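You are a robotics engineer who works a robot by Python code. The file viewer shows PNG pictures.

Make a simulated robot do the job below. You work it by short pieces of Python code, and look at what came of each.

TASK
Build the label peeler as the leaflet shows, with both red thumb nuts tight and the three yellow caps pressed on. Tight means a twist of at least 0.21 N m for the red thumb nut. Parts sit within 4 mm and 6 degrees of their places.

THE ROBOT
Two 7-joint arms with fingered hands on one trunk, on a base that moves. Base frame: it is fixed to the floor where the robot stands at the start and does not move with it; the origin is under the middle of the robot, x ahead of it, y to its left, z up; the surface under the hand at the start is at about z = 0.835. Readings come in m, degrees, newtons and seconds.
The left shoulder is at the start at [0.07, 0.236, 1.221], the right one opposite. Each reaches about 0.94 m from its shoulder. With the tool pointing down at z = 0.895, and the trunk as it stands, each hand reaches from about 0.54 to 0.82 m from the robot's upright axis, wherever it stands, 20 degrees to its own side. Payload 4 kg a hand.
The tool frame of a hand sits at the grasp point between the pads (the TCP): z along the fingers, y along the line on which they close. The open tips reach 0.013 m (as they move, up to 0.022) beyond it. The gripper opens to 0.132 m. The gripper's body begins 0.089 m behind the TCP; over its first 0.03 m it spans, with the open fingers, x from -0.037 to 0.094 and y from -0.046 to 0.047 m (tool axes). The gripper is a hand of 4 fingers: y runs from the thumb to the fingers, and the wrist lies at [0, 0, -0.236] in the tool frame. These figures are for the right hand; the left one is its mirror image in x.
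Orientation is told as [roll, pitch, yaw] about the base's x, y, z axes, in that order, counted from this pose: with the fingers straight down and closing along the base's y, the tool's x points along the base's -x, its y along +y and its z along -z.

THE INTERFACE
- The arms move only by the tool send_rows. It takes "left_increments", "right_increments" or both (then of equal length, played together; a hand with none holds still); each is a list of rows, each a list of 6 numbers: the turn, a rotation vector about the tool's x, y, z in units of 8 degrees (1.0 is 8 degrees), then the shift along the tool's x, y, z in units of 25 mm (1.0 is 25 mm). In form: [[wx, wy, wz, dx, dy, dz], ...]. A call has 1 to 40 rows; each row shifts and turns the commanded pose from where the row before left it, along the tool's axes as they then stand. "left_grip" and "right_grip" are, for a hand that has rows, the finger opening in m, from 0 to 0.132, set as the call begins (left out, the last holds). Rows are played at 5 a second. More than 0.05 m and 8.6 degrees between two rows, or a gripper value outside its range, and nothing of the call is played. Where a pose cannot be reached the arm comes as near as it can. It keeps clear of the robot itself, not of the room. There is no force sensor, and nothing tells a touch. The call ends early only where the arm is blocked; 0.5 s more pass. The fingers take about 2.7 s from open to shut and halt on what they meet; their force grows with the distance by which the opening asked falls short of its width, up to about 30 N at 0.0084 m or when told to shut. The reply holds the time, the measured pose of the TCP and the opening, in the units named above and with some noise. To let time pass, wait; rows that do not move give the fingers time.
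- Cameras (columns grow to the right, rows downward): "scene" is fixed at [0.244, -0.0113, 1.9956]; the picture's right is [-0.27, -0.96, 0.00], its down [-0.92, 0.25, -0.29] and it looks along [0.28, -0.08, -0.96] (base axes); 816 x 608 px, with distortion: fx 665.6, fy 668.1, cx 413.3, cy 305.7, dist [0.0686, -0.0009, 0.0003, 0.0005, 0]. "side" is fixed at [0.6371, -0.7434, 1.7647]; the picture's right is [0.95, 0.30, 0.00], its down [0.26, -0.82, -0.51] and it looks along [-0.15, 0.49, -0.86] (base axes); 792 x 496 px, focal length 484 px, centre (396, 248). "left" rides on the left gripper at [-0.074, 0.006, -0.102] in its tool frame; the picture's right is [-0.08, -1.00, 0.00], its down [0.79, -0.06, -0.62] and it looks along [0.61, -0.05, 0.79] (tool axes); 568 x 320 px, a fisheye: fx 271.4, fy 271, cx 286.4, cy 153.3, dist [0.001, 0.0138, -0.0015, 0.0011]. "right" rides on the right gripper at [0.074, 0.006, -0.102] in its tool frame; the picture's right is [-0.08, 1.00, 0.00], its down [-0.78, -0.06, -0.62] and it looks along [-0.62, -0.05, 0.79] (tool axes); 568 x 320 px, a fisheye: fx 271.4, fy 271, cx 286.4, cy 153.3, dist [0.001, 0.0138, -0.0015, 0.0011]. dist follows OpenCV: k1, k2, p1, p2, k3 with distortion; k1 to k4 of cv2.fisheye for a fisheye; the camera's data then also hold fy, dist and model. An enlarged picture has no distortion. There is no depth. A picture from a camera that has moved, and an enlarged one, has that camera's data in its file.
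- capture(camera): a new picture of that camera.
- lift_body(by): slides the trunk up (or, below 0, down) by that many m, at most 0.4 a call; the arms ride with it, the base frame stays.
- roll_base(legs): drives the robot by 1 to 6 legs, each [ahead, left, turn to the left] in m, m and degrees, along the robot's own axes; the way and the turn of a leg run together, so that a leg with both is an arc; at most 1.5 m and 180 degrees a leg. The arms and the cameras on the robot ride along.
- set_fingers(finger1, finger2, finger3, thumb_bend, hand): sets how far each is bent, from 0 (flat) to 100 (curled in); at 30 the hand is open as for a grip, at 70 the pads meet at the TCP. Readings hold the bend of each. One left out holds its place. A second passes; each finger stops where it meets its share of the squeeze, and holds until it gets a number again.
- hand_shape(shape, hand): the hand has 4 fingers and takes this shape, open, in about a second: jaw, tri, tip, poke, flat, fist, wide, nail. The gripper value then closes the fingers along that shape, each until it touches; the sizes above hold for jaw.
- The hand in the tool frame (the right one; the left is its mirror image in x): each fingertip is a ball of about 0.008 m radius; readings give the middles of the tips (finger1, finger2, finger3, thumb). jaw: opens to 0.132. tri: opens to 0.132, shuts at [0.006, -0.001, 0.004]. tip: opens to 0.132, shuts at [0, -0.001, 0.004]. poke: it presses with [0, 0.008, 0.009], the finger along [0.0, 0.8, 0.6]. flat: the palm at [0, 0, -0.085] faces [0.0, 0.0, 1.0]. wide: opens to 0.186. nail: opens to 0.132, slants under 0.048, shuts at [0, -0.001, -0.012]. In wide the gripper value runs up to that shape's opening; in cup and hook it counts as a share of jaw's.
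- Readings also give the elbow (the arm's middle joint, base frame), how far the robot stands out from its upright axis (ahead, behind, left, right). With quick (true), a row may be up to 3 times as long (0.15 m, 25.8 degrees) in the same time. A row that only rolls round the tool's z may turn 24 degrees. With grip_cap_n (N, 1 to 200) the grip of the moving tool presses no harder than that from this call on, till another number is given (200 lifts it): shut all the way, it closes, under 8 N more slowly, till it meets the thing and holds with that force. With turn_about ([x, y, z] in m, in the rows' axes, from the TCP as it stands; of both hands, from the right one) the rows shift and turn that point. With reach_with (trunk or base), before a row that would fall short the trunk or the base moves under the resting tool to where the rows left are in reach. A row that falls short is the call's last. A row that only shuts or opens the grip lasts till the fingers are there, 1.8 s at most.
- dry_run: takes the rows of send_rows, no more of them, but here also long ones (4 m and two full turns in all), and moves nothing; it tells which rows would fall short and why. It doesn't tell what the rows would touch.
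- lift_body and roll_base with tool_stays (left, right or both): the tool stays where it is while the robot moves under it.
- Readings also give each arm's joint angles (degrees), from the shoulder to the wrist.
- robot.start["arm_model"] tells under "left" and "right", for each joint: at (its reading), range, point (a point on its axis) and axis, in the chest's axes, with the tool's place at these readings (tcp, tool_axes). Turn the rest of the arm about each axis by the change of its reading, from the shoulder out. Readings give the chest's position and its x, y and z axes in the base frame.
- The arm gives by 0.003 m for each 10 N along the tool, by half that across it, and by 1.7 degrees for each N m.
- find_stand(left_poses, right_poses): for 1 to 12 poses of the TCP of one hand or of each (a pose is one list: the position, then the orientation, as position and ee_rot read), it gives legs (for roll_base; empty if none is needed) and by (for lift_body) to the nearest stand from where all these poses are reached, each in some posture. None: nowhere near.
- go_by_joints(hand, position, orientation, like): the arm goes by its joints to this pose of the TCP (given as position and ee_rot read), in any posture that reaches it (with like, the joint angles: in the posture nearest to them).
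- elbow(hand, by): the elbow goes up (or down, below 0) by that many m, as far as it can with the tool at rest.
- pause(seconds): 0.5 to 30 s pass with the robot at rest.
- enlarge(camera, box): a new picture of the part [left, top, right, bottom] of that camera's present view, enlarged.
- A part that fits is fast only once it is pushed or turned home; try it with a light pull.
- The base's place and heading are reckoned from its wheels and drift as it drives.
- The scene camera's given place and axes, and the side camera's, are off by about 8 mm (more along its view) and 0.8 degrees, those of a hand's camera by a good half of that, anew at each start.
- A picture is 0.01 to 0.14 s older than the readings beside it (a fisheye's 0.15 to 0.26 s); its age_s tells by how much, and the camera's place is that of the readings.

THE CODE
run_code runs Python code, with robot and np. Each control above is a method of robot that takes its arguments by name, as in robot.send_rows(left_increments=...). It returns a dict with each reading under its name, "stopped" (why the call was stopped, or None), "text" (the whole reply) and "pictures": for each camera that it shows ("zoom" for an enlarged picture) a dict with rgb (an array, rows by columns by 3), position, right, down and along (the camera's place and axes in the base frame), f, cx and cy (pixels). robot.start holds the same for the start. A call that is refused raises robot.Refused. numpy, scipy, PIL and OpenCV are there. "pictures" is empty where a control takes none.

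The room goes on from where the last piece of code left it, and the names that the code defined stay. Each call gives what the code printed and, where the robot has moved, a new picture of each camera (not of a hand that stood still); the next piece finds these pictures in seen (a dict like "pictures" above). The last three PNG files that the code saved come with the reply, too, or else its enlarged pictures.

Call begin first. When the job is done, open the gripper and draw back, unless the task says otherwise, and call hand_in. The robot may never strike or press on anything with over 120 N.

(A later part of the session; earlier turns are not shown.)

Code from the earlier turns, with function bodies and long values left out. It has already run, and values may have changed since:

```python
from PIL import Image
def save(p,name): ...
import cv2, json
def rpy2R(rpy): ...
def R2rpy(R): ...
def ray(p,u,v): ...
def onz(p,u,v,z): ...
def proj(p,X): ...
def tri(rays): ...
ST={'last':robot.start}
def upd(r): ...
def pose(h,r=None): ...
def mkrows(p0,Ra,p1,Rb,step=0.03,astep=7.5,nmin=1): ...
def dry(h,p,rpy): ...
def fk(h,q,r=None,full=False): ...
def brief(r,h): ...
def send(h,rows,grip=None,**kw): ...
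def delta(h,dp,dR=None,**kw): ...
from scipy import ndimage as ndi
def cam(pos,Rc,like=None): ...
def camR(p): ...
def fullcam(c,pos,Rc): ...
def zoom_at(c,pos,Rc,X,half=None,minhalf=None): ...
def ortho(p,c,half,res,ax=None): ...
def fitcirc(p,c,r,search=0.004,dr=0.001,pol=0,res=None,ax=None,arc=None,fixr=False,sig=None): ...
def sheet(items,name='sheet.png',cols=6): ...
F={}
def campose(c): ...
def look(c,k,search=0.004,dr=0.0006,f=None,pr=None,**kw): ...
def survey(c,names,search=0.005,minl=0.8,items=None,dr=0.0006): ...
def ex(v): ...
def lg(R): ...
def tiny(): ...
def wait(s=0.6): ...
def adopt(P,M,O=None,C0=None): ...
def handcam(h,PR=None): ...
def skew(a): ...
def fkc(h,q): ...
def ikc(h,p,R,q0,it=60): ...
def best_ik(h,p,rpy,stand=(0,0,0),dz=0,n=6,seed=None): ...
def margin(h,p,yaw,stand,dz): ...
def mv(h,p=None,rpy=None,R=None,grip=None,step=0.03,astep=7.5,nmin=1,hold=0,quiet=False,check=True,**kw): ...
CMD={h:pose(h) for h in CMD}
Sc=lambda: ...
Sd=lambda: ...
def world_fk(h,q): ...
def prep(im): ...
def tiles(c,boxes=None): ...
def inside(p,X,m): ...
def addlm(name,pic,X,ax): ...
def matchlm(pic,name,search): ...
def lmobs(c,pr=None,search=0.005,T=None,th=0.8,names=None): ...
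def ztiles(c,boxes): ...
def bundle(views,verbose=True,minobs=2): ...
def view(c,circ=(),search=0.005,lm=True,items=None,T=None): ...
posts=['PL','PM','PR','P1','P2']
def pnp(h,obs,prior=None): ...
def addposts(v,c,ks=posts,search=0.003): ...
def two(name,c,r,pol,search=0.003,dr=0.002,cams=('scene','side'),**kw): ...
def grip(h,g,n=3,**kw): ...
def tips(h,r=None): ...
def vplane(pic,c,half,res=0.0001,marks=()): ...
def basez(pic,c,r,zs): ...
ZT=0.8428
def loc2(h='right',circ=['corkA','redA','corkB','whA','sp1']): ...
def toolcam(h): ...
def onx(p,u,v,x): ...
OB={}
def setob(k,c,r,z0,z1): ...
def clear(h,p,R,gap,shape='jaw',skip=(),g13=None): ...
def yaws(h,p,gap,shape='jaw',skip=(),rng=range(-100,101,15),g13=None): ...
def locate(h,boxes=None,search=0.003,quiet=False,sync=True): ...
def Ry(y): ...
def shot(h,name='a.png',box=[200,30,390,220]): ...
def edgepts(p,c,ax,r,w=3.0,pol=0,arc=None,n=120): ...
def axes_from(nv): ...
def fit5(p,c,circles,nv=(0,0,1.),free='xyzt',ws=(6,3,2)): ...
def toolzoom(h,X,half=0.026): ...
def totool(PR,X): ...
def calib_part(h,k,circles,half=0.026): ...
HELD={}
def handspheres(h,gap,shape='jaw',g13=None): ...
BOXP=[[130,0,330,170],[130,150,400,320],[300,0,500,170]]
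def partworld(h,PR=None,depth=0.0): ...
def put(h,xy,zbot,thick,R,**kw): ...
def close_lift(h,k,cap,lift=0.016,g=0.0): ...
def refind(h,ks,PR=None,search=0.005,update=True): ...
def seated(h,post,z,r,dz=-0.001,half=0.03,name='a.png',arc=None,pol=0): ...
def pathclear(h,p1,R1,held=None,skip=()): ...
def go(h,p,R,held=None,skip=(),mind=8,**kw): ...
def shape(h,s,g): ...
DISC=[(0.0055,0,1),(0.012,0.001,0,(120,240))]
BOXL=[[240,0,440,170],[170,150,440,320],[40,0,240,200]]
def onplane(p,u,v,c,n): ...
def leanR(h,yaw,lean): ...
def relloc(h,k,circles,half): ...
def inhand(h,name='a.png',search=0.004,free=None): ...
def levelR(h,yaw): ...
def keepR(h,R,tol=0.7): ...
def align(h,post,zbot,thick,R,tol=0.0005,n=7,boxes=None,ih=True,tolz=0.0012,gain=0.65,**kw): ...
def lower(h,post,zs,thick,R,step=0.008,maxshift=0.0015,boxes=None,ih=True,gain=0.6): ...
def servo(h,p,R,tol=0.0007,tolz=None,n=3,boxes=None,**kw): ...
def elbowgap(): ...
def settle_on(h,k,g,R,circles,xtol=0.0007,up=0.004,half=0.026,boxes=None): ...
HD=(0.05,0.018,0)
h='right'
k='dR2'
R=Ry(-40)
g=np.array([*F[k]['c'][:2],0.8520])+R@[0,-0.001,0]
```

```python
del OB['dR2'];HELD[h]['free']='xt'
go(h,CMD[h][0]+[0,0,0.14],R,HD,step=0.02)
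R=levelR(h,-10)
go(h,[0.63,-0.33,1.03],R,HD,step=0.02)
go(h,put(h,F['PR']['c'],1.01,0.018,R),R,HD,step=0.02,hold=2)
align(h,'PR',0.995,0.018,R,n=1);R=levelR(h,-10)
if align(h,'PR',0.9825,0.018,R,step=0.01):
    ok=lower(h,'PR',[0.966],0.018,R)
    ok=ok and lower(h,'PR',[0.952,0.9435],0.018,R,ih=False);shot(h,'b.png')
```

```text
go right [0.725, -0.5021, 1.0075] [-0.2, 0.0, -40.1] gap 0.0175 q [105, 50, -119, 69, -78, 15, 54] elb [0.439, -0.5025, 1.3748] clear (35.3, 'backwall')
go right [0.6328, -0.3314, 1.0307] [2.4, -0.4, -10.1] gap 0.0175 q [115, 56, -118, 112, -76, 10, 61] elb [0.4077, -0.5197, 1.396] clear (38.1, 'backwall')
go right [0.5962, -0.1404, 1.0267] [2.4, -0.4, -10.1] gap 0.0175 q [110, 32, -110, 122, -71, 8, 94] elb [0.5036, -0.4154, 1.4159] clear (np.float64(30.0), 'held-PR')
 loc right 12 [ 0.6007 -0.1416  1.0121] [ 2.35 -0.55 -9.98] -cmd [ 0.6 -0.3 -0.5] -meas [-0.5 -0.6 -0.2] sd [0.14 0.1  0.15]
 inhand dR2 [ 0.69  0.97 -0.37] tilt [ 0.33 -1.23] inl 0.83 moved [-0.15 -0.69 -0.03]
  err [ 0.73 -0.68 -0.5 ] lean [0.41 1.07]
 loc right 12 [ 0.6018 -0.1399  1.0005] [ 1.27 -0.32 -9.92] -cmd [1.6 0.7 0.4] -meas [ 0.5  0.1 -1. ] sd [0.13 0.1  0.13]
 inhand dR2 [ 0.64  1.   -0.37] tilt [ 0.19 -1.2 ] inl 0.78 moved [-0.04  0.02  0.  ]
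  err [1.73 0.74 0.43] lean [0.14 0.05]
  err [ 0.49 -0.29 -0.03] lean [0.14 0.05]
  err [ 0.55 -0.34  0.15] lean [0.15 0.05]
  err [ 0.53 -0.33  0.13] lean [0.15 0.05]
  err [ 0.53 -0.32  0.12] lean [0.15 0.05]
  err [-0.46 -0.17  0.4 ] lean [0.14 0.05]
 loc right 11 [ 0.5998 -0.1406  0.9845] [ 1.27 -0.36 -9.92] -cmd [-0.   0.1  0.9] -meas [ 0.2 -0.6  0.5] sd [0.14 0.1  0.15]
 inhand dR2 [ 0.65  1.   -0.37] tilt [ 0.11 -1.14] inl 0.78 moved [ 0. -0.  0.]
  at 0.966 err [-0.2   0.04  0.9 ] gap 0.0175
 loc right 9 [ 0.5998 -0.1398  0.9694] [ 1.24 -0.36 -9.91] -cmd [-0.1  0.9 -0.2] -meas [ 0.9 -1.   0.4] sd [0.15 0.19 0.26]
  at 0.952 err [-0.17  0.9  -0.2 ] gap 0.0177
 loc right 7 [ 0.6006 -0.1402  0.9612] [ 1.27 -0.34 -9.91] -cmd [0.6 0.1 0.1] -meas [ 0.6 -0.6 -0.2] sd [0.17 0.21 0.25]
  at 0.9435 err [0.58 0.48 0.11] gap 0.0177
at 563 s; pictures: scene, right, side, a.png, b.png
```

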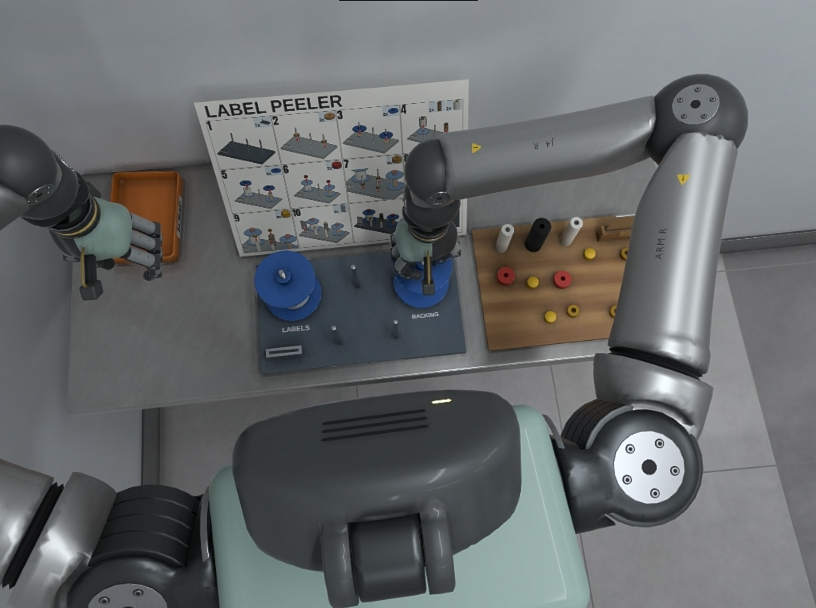

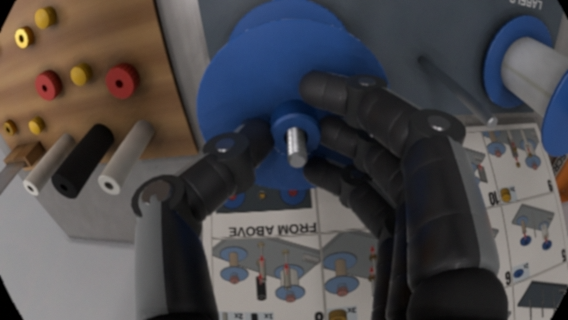

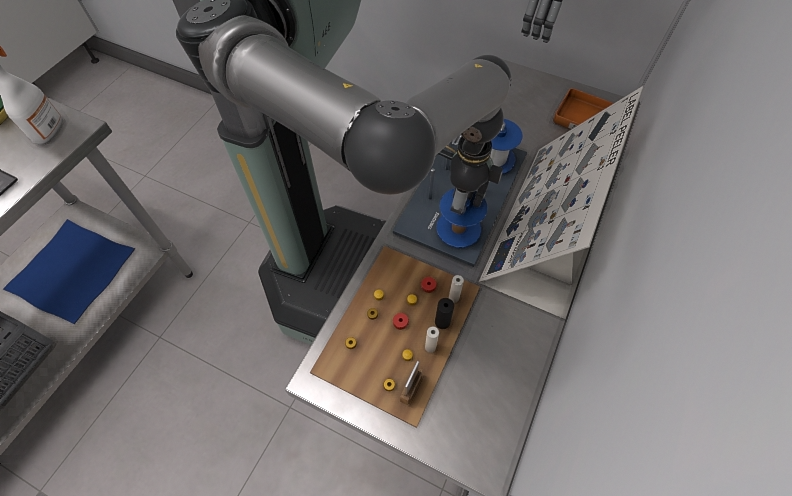

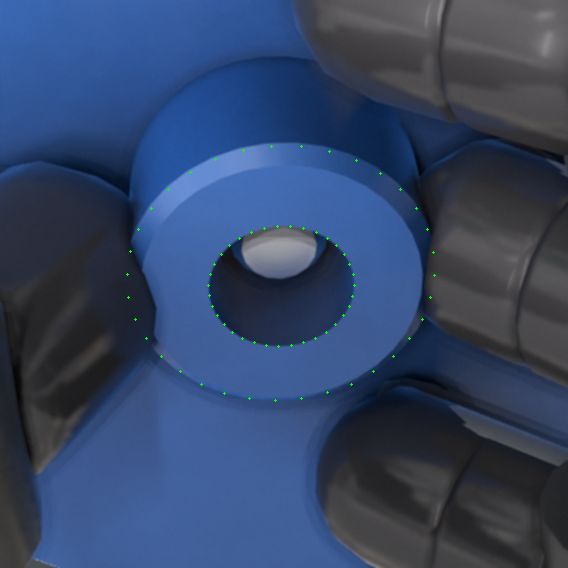

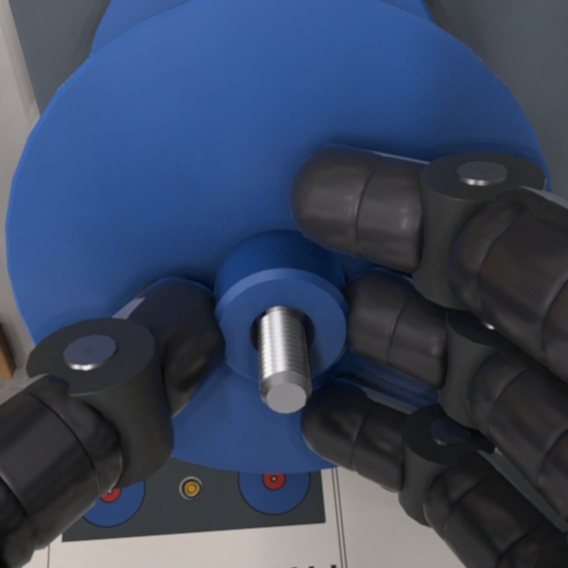

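```python
grip(h,0.04,4);wait()
mv(h,[*CMD[h][0][:2],1.04],step=0.015);wait()
PR=locate(h,BOXP)
seated(h,'PR',0.9450,0.050,dz=-0.0005,half=0.065,name='c.png')
setob('dR2',F['PR']['c'],0.05,0.94,0.9455);setob('hubR',F['PR']['c'],0.012,0.94,0.961)
def yawlist(h,k,z,gp,sh,g13=None,rng=range(-120,230,10),m=3):
    o=[(y,min(min(clear(h,np.array([*F[k]['c'][:2],z+dz]),Ry(y),gp,sh,[k],g_) for g_ in(None,g13)) for dz in(0,0.03))) for y in rng];print(k,[(y,float(a),b) for y,(a,b) in o if a>m])
for k in('redA','redB'): yawlist(h,k,ZT+0.0142,0.044,'jaw',0.012)
```

```text
right t 567.7 p [0.5978, -0.1404, 1.0389] rpy [1.2, -0.4, -10.0] gap 0.0405 q [114.1, 30.4, -112.7, 121.4, -69.4, 11.8, 95.2] elb [0.5015, -0.4047, 1.4393] 
 loc right 16 [ 0.5991 -0.1403  1.0395] [ 1.27 -0.33 -9.92] -cmd [-1.5 -0.1 -0.5] -meas [1.3 0.1 0.9] sd [0.14 0.11 0.11]
seated PR [ 0.65  0.06 -0.68] tilt [-0.82  0.4 ] inl 0.60
redA [(0, 5.7, 'cap2'), (10, 11.8, 'cap2'), (20, 12.5, 'blk'), (30, 9.6, 'blk'), (40, 9.7, 'blk'), (50, 5.3, 'whA')]
redB [(-120, 9.2, 'whB'), (-110, 7.6, 'blk'), (-100, 5.1, 'blk'), (-90, 3.4, 'whB'), (-80, 4.8, 'whB'), (-70, 5.0, 'cap2'), (70, 4.4, 'sp1'), (80, 8.3, 'sp1'), (90, 7.2, 'sp1'), (100, 8.2, 'sp1'), (110, 4.6, 'sp1'), (140, 4.6, 'sp1'), (150, 3.5, 'cap2'), (200, 8.1, 'cap2'), (210, 5.2, 'whB'), (220, 3.3, 'whB')]
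at 568 s; pictures: scene, right, side, c.png
```

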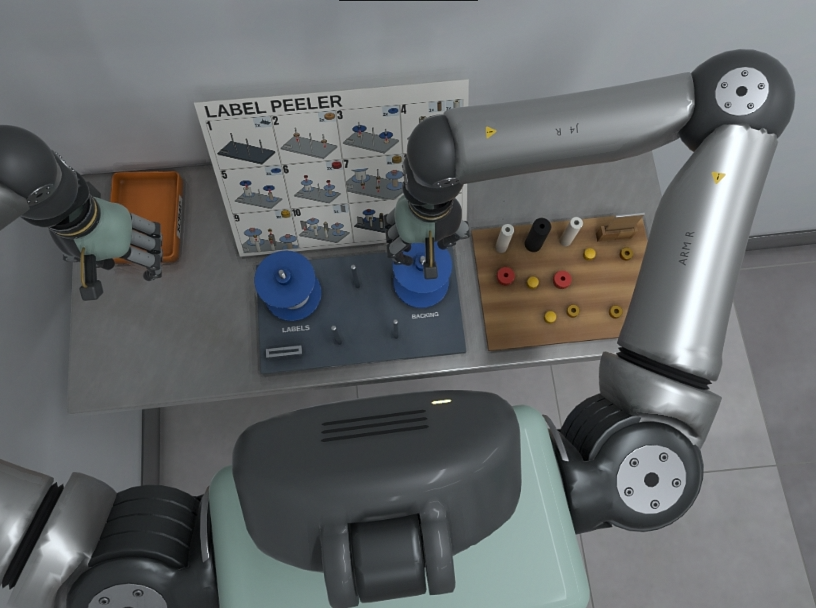

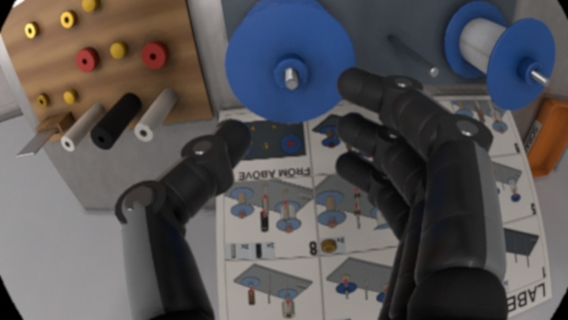

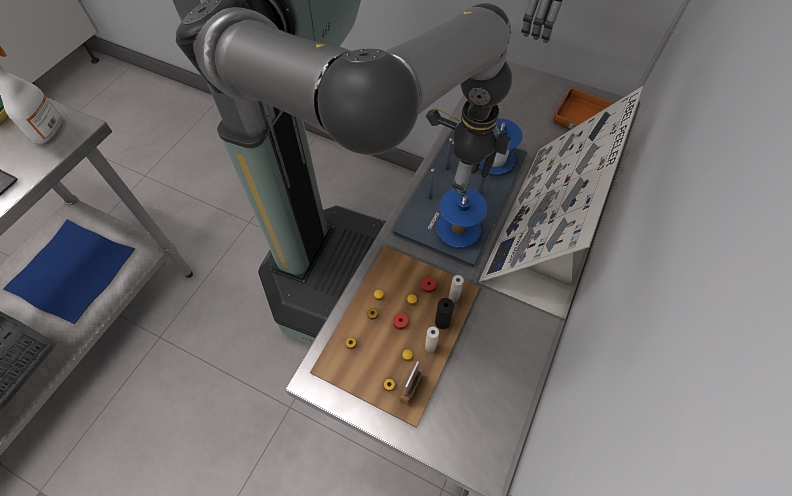

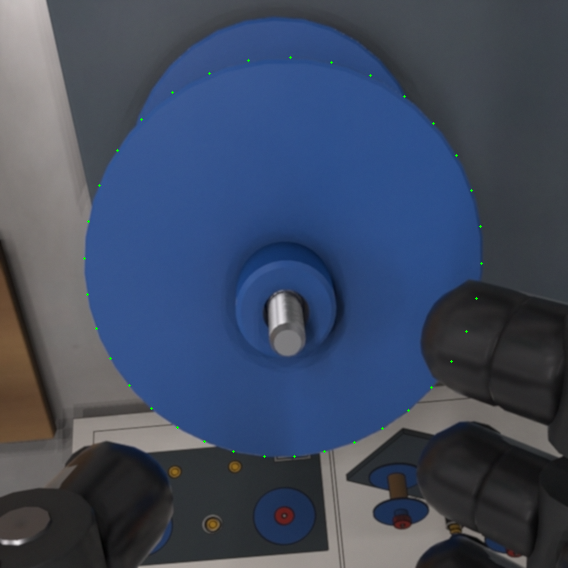

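```python
k='redA';R=Ry(18);g=np.array([*F[k]['c'][:2],ZT+0.0142])+R@[0,-0.001,0]
grip(h,0.044,1)
go(h,g+[0,0,0.17],R)
refind('scene',posts,update=False,search=0.002)
go(h,g+[0,0,0.04],R,skip=[k],step=0.02,hold=2,mind=7)
locate(h)
servo(h,g+[0,0,0.016],R,n=1,step=0.01)
NUT=[(0.00428,0,1),(0.0154,0.0005,0,(130,230))]
settle_on(h,k,g,R,NUT,up=0.004,half=0.022)
f=close_lift(h,k,10,g=0.020)
```

```text
go right [0.5728, -0.2933, 1.0253] [0.1, 0.0, 18.0] gap 0.0445 q [120, 54, -124, 127, -72, 8, 47] elb [0.4063, -0.5124, 1.417] clear (np.float64(44.1), 'PR')
PL shift [ 0.08 -0.06  0.  ] r 3.08 inl 0.88
PM shift [-0.09 -0.1   0.  ] r 3.98 inl 0.92
PR shift [-0.05 -0.1   0.  ] r 2.98 inl 1.0
P1 shift [-0.07 -0.11  0.  ] r 3.98 inl 0.9
P2 shift [-0.26  0.29  0.  ] r 3.63 inl 0.74
go right [0.5693, -0.2891, 0.9] [0.1, 0.0, 18.0] gap 0.0445 q [98, 52, -122, 119, -64, -8, 42] elb [0.4379, -0.5052, 1.3427] clear (np.float64(15.2), 'blk')
 loc right 5 [ 0.5695 -0.2885  0.9001] [ 0.1   0.01 18.18] -cmd [0.2 0.6 0.1] -meas [0.2 0.6 0.1] sd [0.06 0.06 0.05]
 loc right 4 [ 0.5714 -0.2934  0.8726] [ 0.11  0.02 18.2 ] -cmd [ 0.  -2.  -0.4] -meas [-1.6  0.3 -0.6] sd [0.05 0.06 0.08]
 loc right 4 [ 0.5719 -0.2914  0.8609] [ 0.11  0.02 18.19] -cmd [ 0.5 -0.  -0.1] -meas [-0.2 -0.9 -0.1] sd [0.04 0.05 0.07]
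 loc right 4 [ 0.5712 -0.2913  0.8573] [ 0.16 -0.05 18.17] -cmd [-0.2  0.1  0.3] -meas [ 0.1 -1.   0.1] sd [0.04 0.05 0.07]
before [-0.25  0.81  0.51] [ 4.3764 15.5201] 0.9916666666666667
jaw gap 0.0439 bend [57.0, 57.0, 57.0, 57.0] [[23.2, 30.8, 5.0], [0.1, 29.9, 5.1], [-22.6, 30.0, 4.7], [0.0, -30.9, 3.3]]
jaw gap 0.0268 bend [66.0, 61.0, 66.0, 62.0] [[23.1, 16.8, 3.3], [0.3, 23.4, 5.3], [-22.5, 15.8, 4.1], [0.5, -19.3, 2.0]]
 inhand redA [-0.66  2.44  0.03] tilt [ 0.07 -3.47] inl 0.96 moved [-0.41  1.62 -0.47]
jaw gap 0.0239 bend [67.0, 60.0, 66.0, 63.0] [[22.8, 14.9, 2.8], [-1.0, 25.0, 5.4], [-23.7, 15.5, 4.7], [-0.2, -20.0, 3.0]]
 inhand redA [-0.79  2.75  0.98] tilt [-0.23 -3.23] inl 0.97 moved [-0.13  0.31  0.95]
at 582 s; pictures: scene, right, side, b.png, a.png
```

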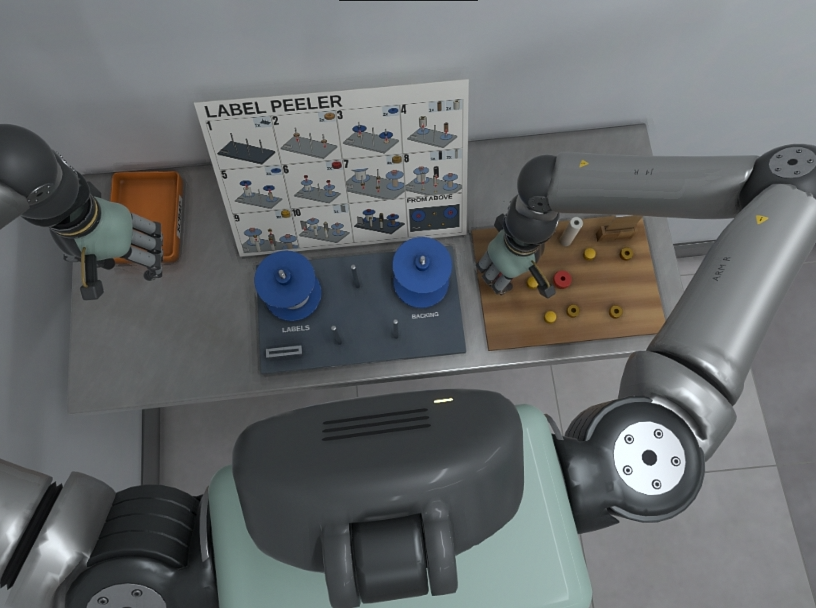

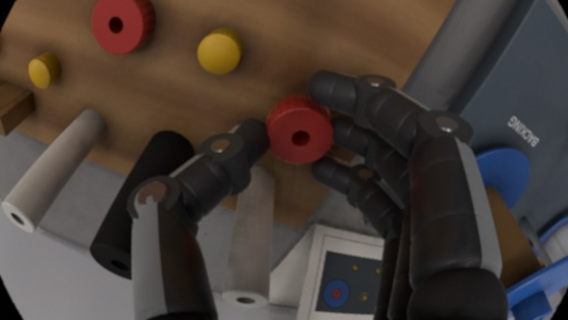

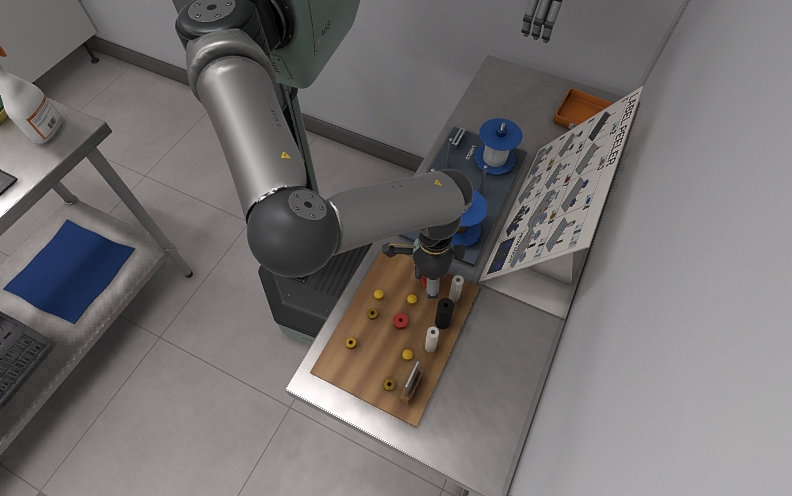

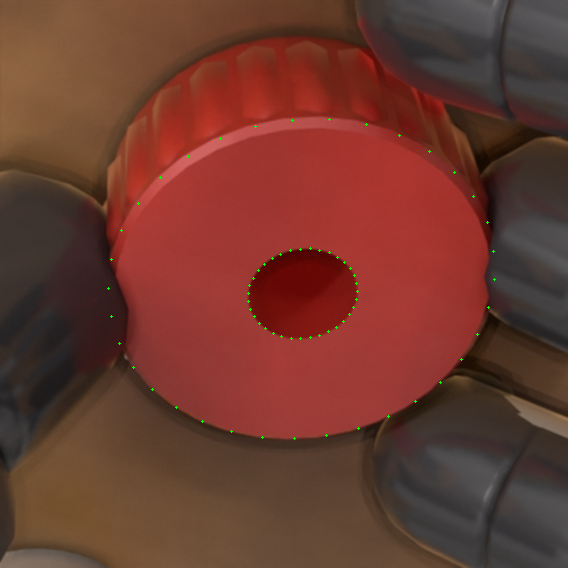

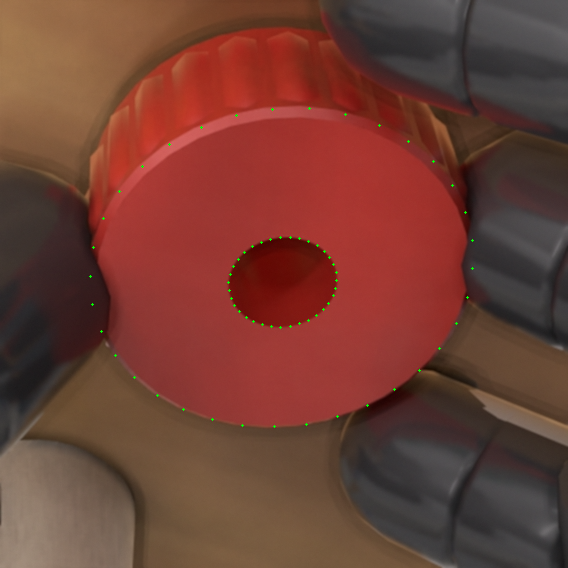

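```python
del OB['redA'];HD=(0.016,0.014,0)
go(h,CMD[h][0]+[0,0,0.15],R,HD,step=0.02)
R=levelR(h,-10)
go(h,put(h,F['PR']['c'],1.005,0.014,R),R,HD,step=0.02,hold=2)
align(h,'PR',0.992,0.014,R,n=1);R=levelR(h,-10)
if align(h,'PR',0.9815,0.014,R,step=0.01,tol=0.0004):
    ok=lower(h,'PR',[0.977,0.973],0.014,R)
```

```text
go right [0.571, -0.2909, 1.0234] [0.1, 0.0, 18.0] gap 0.0236 q [117, 55, -120, 127, -75, 8, 47] elb [0.409, -0.5142, 1.4048] clear (np.float64(14.2), 'blk')
go right [0.6011, -0.1431, 1.0182] [3.0, 0.0, -9.9] gap 0.0236 q [109, 33, -111, 121, -70, 8, 93] elb [0.5011, -0.4161, 1.4123] clear (np.float64(25.0), 'held-PR')
 loc right 14 [ 0.5975 -0.1397  1.0075] [ 2.88  0.1  -9.83] -cmd [-0.9  2.5  0.7] -meas [ 0.6  0.3 -0.8] sd [0.11 0.09 0.11]
 inhand redA [-0.91  2.47  1.03] tilt [-0.47 -3.09] inl 0.94 moved [-0.12 -0.28  0.05]
  err [-0.76  2.15  0.61] lean [ 0.33 -0.27]
 loc right 13 [ 0.5977 -0.1421  0.9962] [ 2.85  0.1  -9.85] -cmd [-0.5 -0.3 -0.3] -meas [ 0.5 -0.9 -0.2] sd [0.11 0.09 0.1 ]
 inhand redA [-1.    2.46  1.19] tilt [-0.56 -3.05] inl 0.97 moved [-0.09 -0.01  0.16]
  err [-0.4  -0.32 -0.41] lean [ 0.42 -0.27]
  err [-0.33 -0.31 -0.44] lean [ 0.41 -0.27]
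  err [-0.38 -0.48 -1.19] lean [ 0.41 -0.27]
  err [ 0.78 -0.09 -0.61] lean [ 0.41 -0.26]
  err [-0.15 -0.16  0.58] lean [ 0.42 -0.26]
 loc right 10 [ 0.5982 -0.1423  0.9924] [ 2.85  0.12 -9.85] -cmd [ 0.2 -0.4  0.3] -meas [ 0.2 -1.  -0.2] sd [0.17 0.17 0.25]
 inhand redA [-0.95  2.46  1.11] tilt [-0.5  -3.02] inl 0.96 moved [ 0.05  0.   -0.08]
  at 0.977 err [ 0.05 -0.48  0.38] gap 0.0236
 loc right 9 [ 0.5985 -0.1416  0.9885] [ 2.87  0.09 -9.84] -cmd [0.3 0.4 0.5] -meas [-0.3 -0.1  0.2] sd [0.16 0.18 0.25]
 inhand redA [-0.94  2.46  1.09] tilt [-0.46 -2.99] inl 0.93 moved [ 0.02 -0.   -0.02]
  at 0.973 err [0.34 0.23 0.56] gap 0.0236
at 596 s; pictures: scene, right, side, a.png
```

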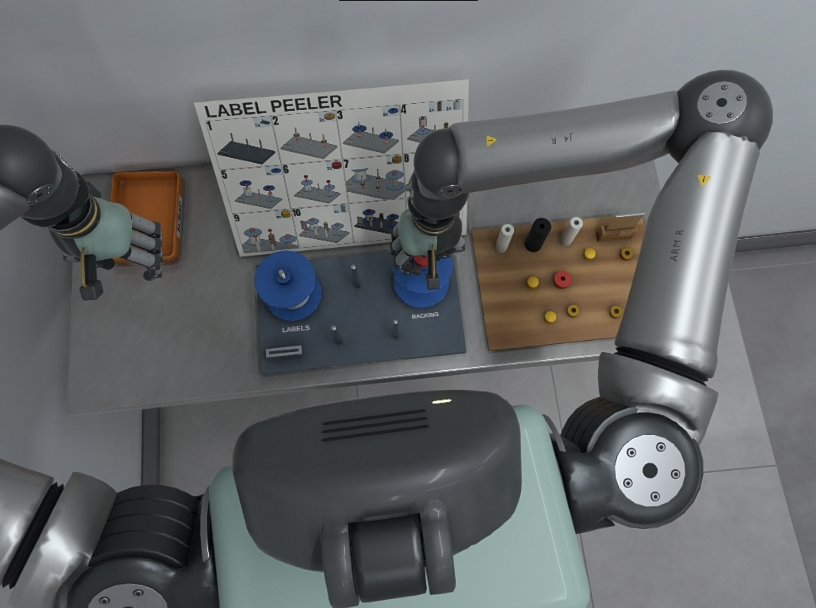

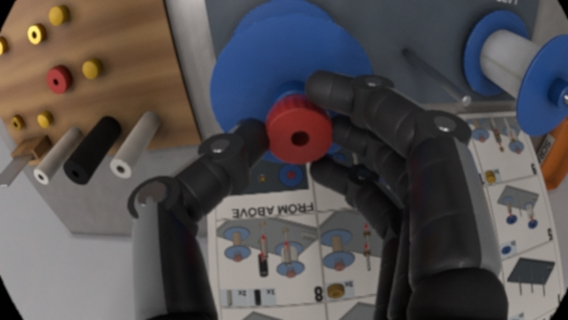

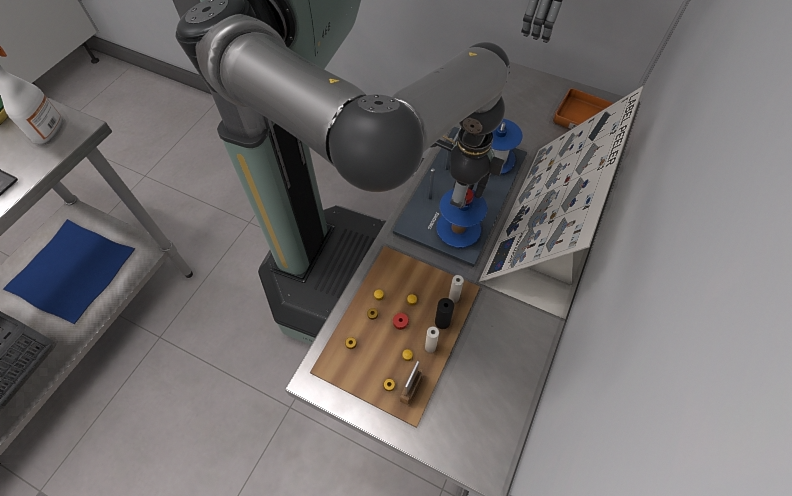

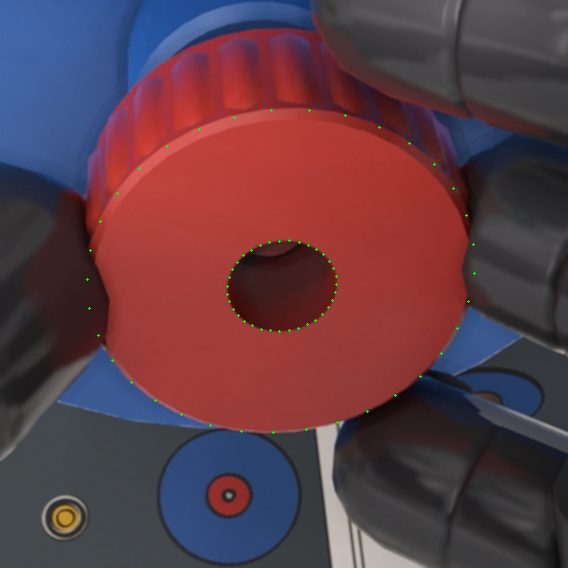

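```python
ok=lower(h,'PR',[0.970,0.967,0.964,0.961],0.014,R,maxshift=0.0007)
```

```text
loc right 9 [ 0.5985 -0.1425  0.9839] [ 2.87  0.11 -9.87] -cmd [ 0.2 -0.7 -1. ] -meas [-0.6 -0.8 -0.3] sd [0.16 0.18 0.26]
 inhand redA [-0.87  2.46  0.98] tilt [-0.27 -2.92] inl 0.94 moved [ 0.07 -0.   -0.11]
  at 0.97 err [ 0.22 -0.63 -0.91] gap 0.0236
 loc right 9 [ 0.5984 -0.1425  0.9818] [ 2.87  0.11 -9.86] -cmd [-0.  -0.4 -0.1] -meas [ 1.  -0.4 -0.6] sd [0.16 0.18 0.26]
 inhand redA [-0.96  2.49  1.07] tilt [-0.38 -2.97] inl 0.88 moved [-0.09  0.03  0.1 ]
  at 0.967 err [ 0.2  -0.62 -0.17] gap 0.0236
 loc right 9 [ 0.5986 -0.1422  0.9798] [ 2.88  0.08 -9.81] -cmd [ 0.3 -0.1  0.8] -meas [ 0.7  0.4 -0.3] sd [0.15 0.17 0.25]
 inhand redA [-1.01  2.72  1.21] tilt [-0.38 -3.23] inl 0.99 moved [-0.05  0.23  0.14]
  at 0.964 err [ 0.47 -0.21  0.69] gap 0.0235
 loc right 9 [ 0.5987 -0.142   0.9784] [ 2.9   0.04 -9.81] -cmd [0.4 0.1 2.3] -meas [ 0.3 -0.4  1.2] sd [0.15 0.17 0.27]
 inhand redA [-0.92  2.63 -0.22] tilt [-0.33 -3.23] inl 0.99 moved [ 0.09 -0.09 -1.44]
  at 0.961 err [ 0.45 -0.14  3.75] gap 0.0236
  HALT
at 601 s; pictures: scene, right, side, a.png
```

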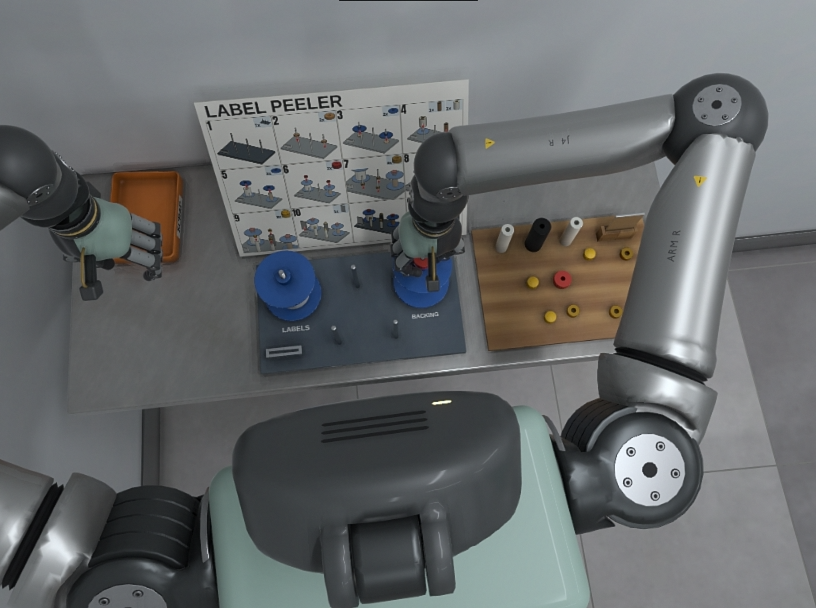

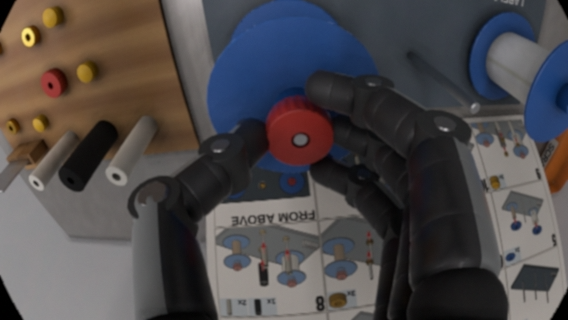

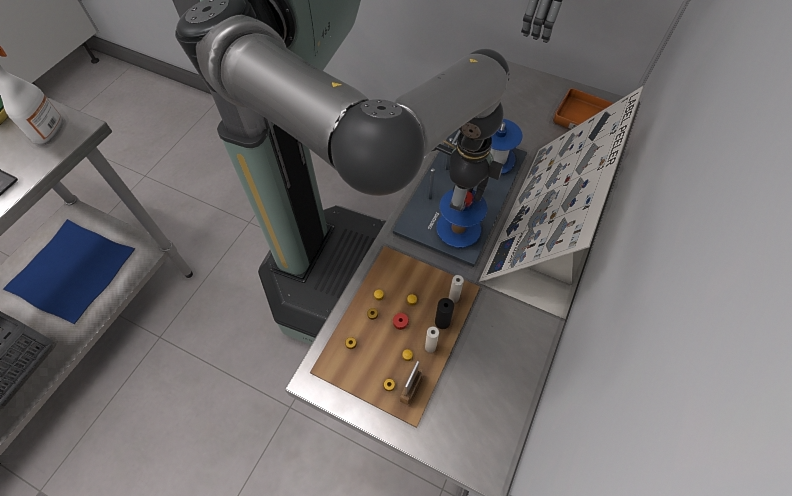

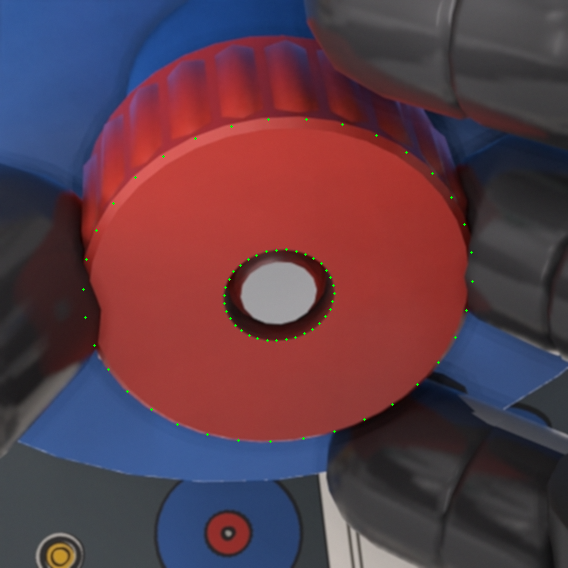

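```python
grip(h,0.046,4);wait();PR=locate(h,BOXP)
HELD[h]['c']=totool(PR,[*F['PR']['c'][:2],0.9787]);HELD[h]['n']=PR[1].T@[0,0,-1.];inhand(h,'b.png');print('nut top',partworld(h))
mv(h,CMD[h][0]+[0,0,0.025],step=0.01,quiet=True);wait();PR=locate(h,BOXP)
NOFF=np.array([0,0.0025,0])
def nutpose(post,yaw,ztop): R=Ry(yaw);return np.array([*F[post]['c'][:2],ztop])-R@(NOFF+[0,0,-0.002]),R
def spin(h,post,ang,dz=0.0,per=7.5,**kw):
    """turn about the post's vertical axis; ang<0 is clockwise from above"""
    p0,Ra=CMD[h];c=np.array([*F[post]['c'][:2],0]);n=int(np.ceil(abs(ang)/per));rows=[];p,R=p0,Ra
    for i in range(1,n+1):
        Q=ex([0,0,np.radians(ang*i/n)]);p1=c+Q@(p0-c)+[0,0,dz*i/n];R1=Q@Ra;rows+=mkrows(p,R,p1,R1,1,20);p,R=p1,R1
    t=robot.dry_run(**{h+'_increments':rows})['text']
    if not t.startswith('every'): raise RuntimeError(t)
    r=send(h,rows,**kw);CMD[h]=(p,R)
    if r['stopped'] or 'short' in r['text']: CMD[h]=pose(h);raise RuntimeError(r['text'])
    return r
p,R=nutpose('PR',-10,0.9787+0.025);mv(h,p,R=R,quiet=True)
for y in(50,110,170,220): print(y,clear(h,*nutpose('PR',y,0.975),0.046,'jaw',['PR','hubR']))
spin(h,'PR',230);wait();brief(ST['last'],h);print(CMD[h][0]);shot(h)
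```

```text
loc right 11 [ 0.5984 -0.1422  0.9763] [ 2.86  0.13 -9.87] -cmd [-0.2 -0.2 -2.1] -meas [ 0.3 -0.5 -0.1] sd [0.14 0.15 0.24]
 inhand redA [-0.87  3.13 -2.74] tilt [-0.45 -2.77] inl 0.97 moved [-0.16  0.19 -0.48]
nut top [ 0.5998 -0.1394  0.9792]
 loc right 12 [ 0.5976 -0.1422  1.0005] [ 2.89  0.1  -9.84] -cmd [-0.8 -0.  -0.8] -meas [-0.6 -1.2  0.6] sd [0.12 0.12 0.11]
50 (np.float64(14.0), 'dR2')
110 (np.float64(14.0), 'dR2')
170 (np.float64(14.0), 'dR2')
220 (np.float64(14.0), 'dR2')
right t 612.8 p [0.598, -0.1375, 1.0018] rpy [0.0, -0.1, -140.3] gap 0.0467 q [119.7, 22.3, -128.1, 120.3, -54.8, 11.5, -131.4] elb [0.5106, -0.3631, 1.4692] 
[ 0.598  -0.1376  1.0017]
at 613 s; pictures: scene, right, side, b.png, a.png
```

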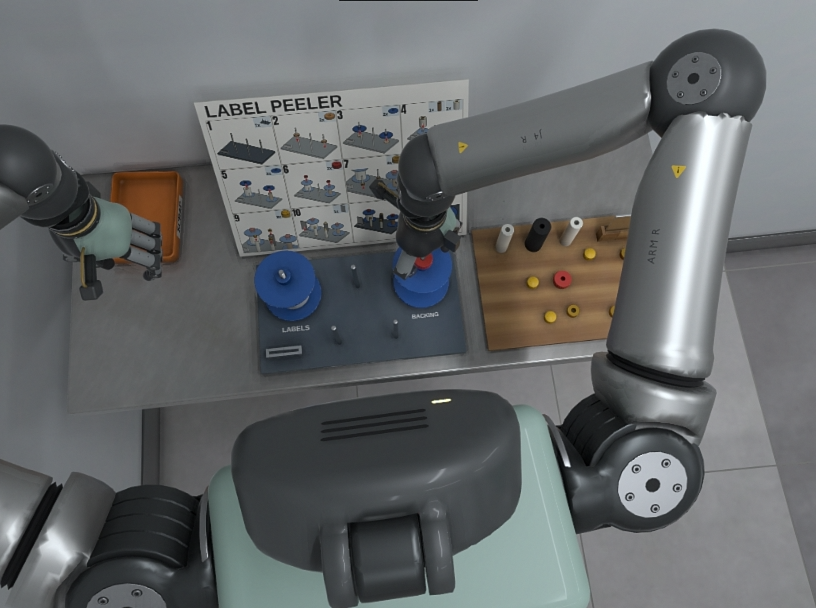

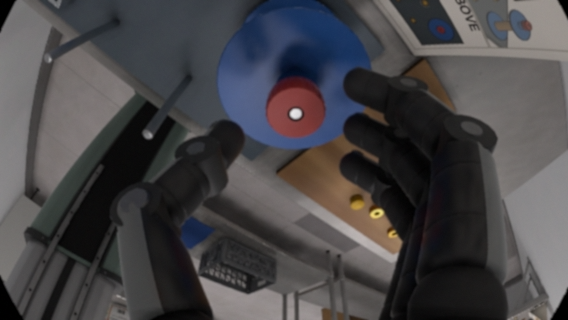

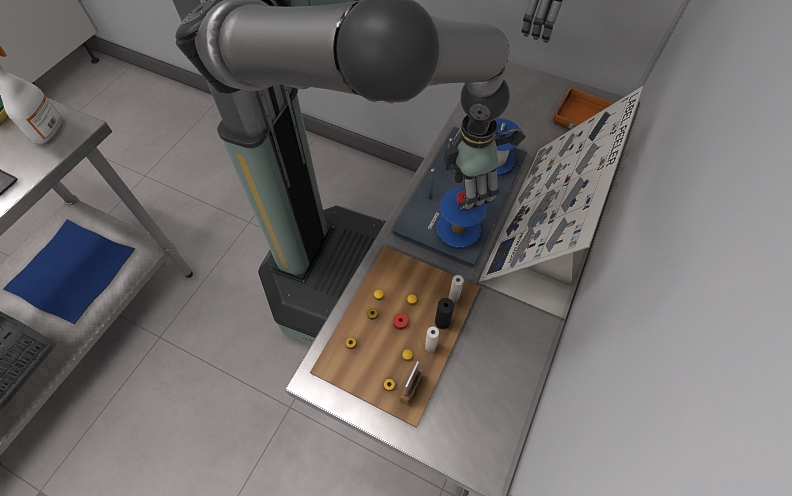

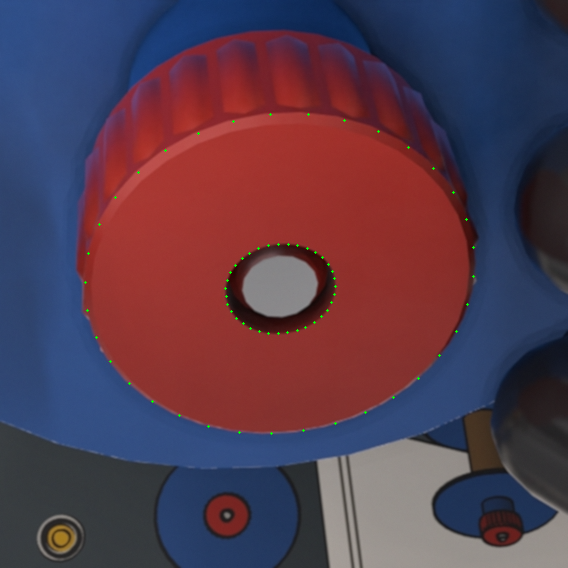

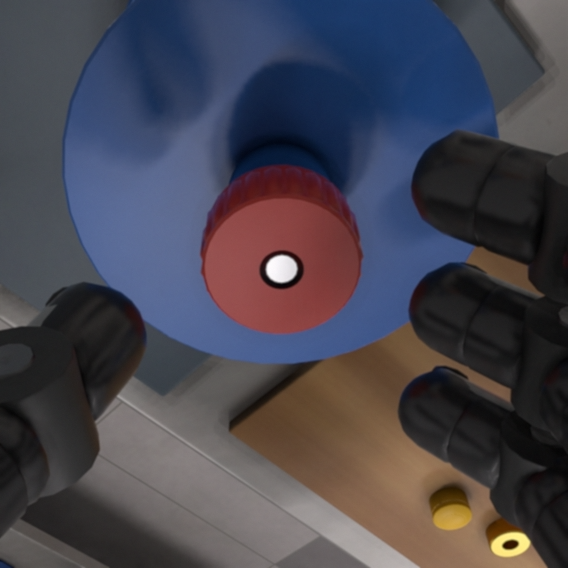

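```python
NUTC=[(0.00437,0,1),(0.0155,0.0005,0,(130,230))]
def nutstate(h,post,ztop,name='a.png',quiet=False):
    P,Rr=pose(h);n=Rr.T@[0,0,-1.];c=totool((P,Rr),[*F[post]['c'][:2],ztop]);z=toolzoom(h,c,0.022);ax=axes_from(n)
    f0=fitcirc(z,c+0.0005*n,0.0155,0.003,0.0004,0,ax=ax)
    circ=[(0.00437,0,1,(-110,110) if h=='right' else (70,290)),(0.0155,0.0005,0,(130,230) if h=='right' else(-50,50)),(0.0155,0.0005,0,(-40,25) if h=='right' else (155,220))]
    f=fit5(z,f0['c']-0.0005*n,circ,n,free='xz',ws=(5,3,2));c=f['c']
    tip=fitcirc(z,c-(F[post]['c'][2]-ztop)*n,0.003,0.0012,0.00015,0,ax=ax,fixr=True)
    o=z['position'];d=tip['c']-o;d/=np.linalg.norm(d);s=np.linalg.lstsq(np.stack([d,n],1),c-o,rcond=None)[0]
    th=np.radians(np.arange(-38,22,0.25))+(0 if h=='right' else np.radians(196));prof=0
    for dd in np.linspace(0.003,0.008,6):
        uv=proj(z,c+dd*n+0.0157*(np.cos(th)[:,None]*ax[:,0]+np.sin(th)[:,None]*ax[:,1]));prof=prof+ndi.map_coordinates(z['rgb'].astype(float).sum(-1),[uv[:,1],uv[:,0]],order=1)
    prof=np.log(prof);prof-=np.polyval(np.polyfit(th,prof,2),th);Z=(prof*np.exp(-24j*th)).mean()
    v=f['vis'];
    for t in np.linspace(0,6.28,20): u=proj(z,tip['c']+0.003*(np.cos(t)*ax[:,0]+np.sin(t)*ax[:,1]));cv2.circle(v,(int(u[0]),int(u[1])),1,(255,255,0),-1)
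    Image.fromarray(v).save(name)
    out=dict(c=c,prot=s[1],phase=-np.degrees(np.angle(Z))/24,vis=v)
    if not quiet: print(' nut',(c*1000).round(1),'inl %.2f tip inl %.2f'%(f['inl'],tip['inl']),'tip sticks out %.2f mm'%(s[1]*1000),'knurl phase %.1f amp %.3f'%(out['phase'],abs(Z)),'yaw',ST['last'][h+'_ee_rot'],'gap',ST['last'][h+'_finger_gap'],'j7',ST['last'][h+'_joint angles'][6])
    return out
def centre_nut(h,post,ztop,zt=-0.002,n=3):
    for i in range(n):
        s=nutstate(h,post,ztop);e=s['c']-(NOFF+[0,0,zt])
        if np.linalg.norm(e[:2])<0.0007 and abs(e[2])<0.001: break
        mv(h,CMD[h][0]+CMD[h][1]@e*(0.7 if np.linalg.norm(e)<0.003 else 1),step=0.008,quiet=True);wait()
    return s
mv(h,CMD[h][0]-[0,0,0.02],step=0.008,quiet=True);wait()
s=centre_nut(h,'PR',0.9792,n=4)
grip(h,0.020,1,grip_cap_n=10);wait(1);tips(h);s=nutstate(h,'PR',0.9792,'b.png')
for a in(-37,-53):
    spin(h,'PR',a);wait();s=nutstate(h,'PR',0.9792)
```

```text
nut [-2.4  0.7  5.1] inl 0.64 tip inl 0.38 tip sticks out -0.71 mm knurl phase -2.0 amp 0.035 yaw [0.0, -0.1, -140.3] gap 0.0467 j7 -131.8
 nut [ 0.3  2.3 -1.7] inl 0.63 tip inl 0.36 tip sticks out -0.70 mm knurl phase -2.0 amp 0.038 yaw [0.0, -0.1, -140.3] gap 0.0467 j7 -132.0
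jaw gap 0.0235 bend [66.0, 61.0, 66.0, 63.0] [[23.7, 14.9, 4.0], [-0.2, 22.6, 6.6], [-22.0, 15.2, 3.8], [0.0, -19.8, 3.1]]
 nut [ 3.2  2.2 -4.8] inl 0.85 tip inl 0.54 tip sticks out -0.17 mm knurl phase -3.6 amp 0.056 yaw [0.1, -0.1, -140.3] gap 0.0235 j7 -132.0
 nut [ 0.3  3.  -2.1] inl 0.63 tip inl 0.39 tip sticks out -0.60 mm knurl phase -4.4 amp 0.075 yaw [0.2, -0.2, -177.6] gap 0.0217 j7 -95.7
 nut [ 2.8  3.  -4.4] inl 0.77 tip inl 0.61 tip sticks out 0.14 mm knurl phase -5.2 amp 0.057 yaw [0.2, -0.3, 129.6] gap 0.0212 j7 -44.6
at 623 s; pictures: scene, right, side, b.png, a.png
```

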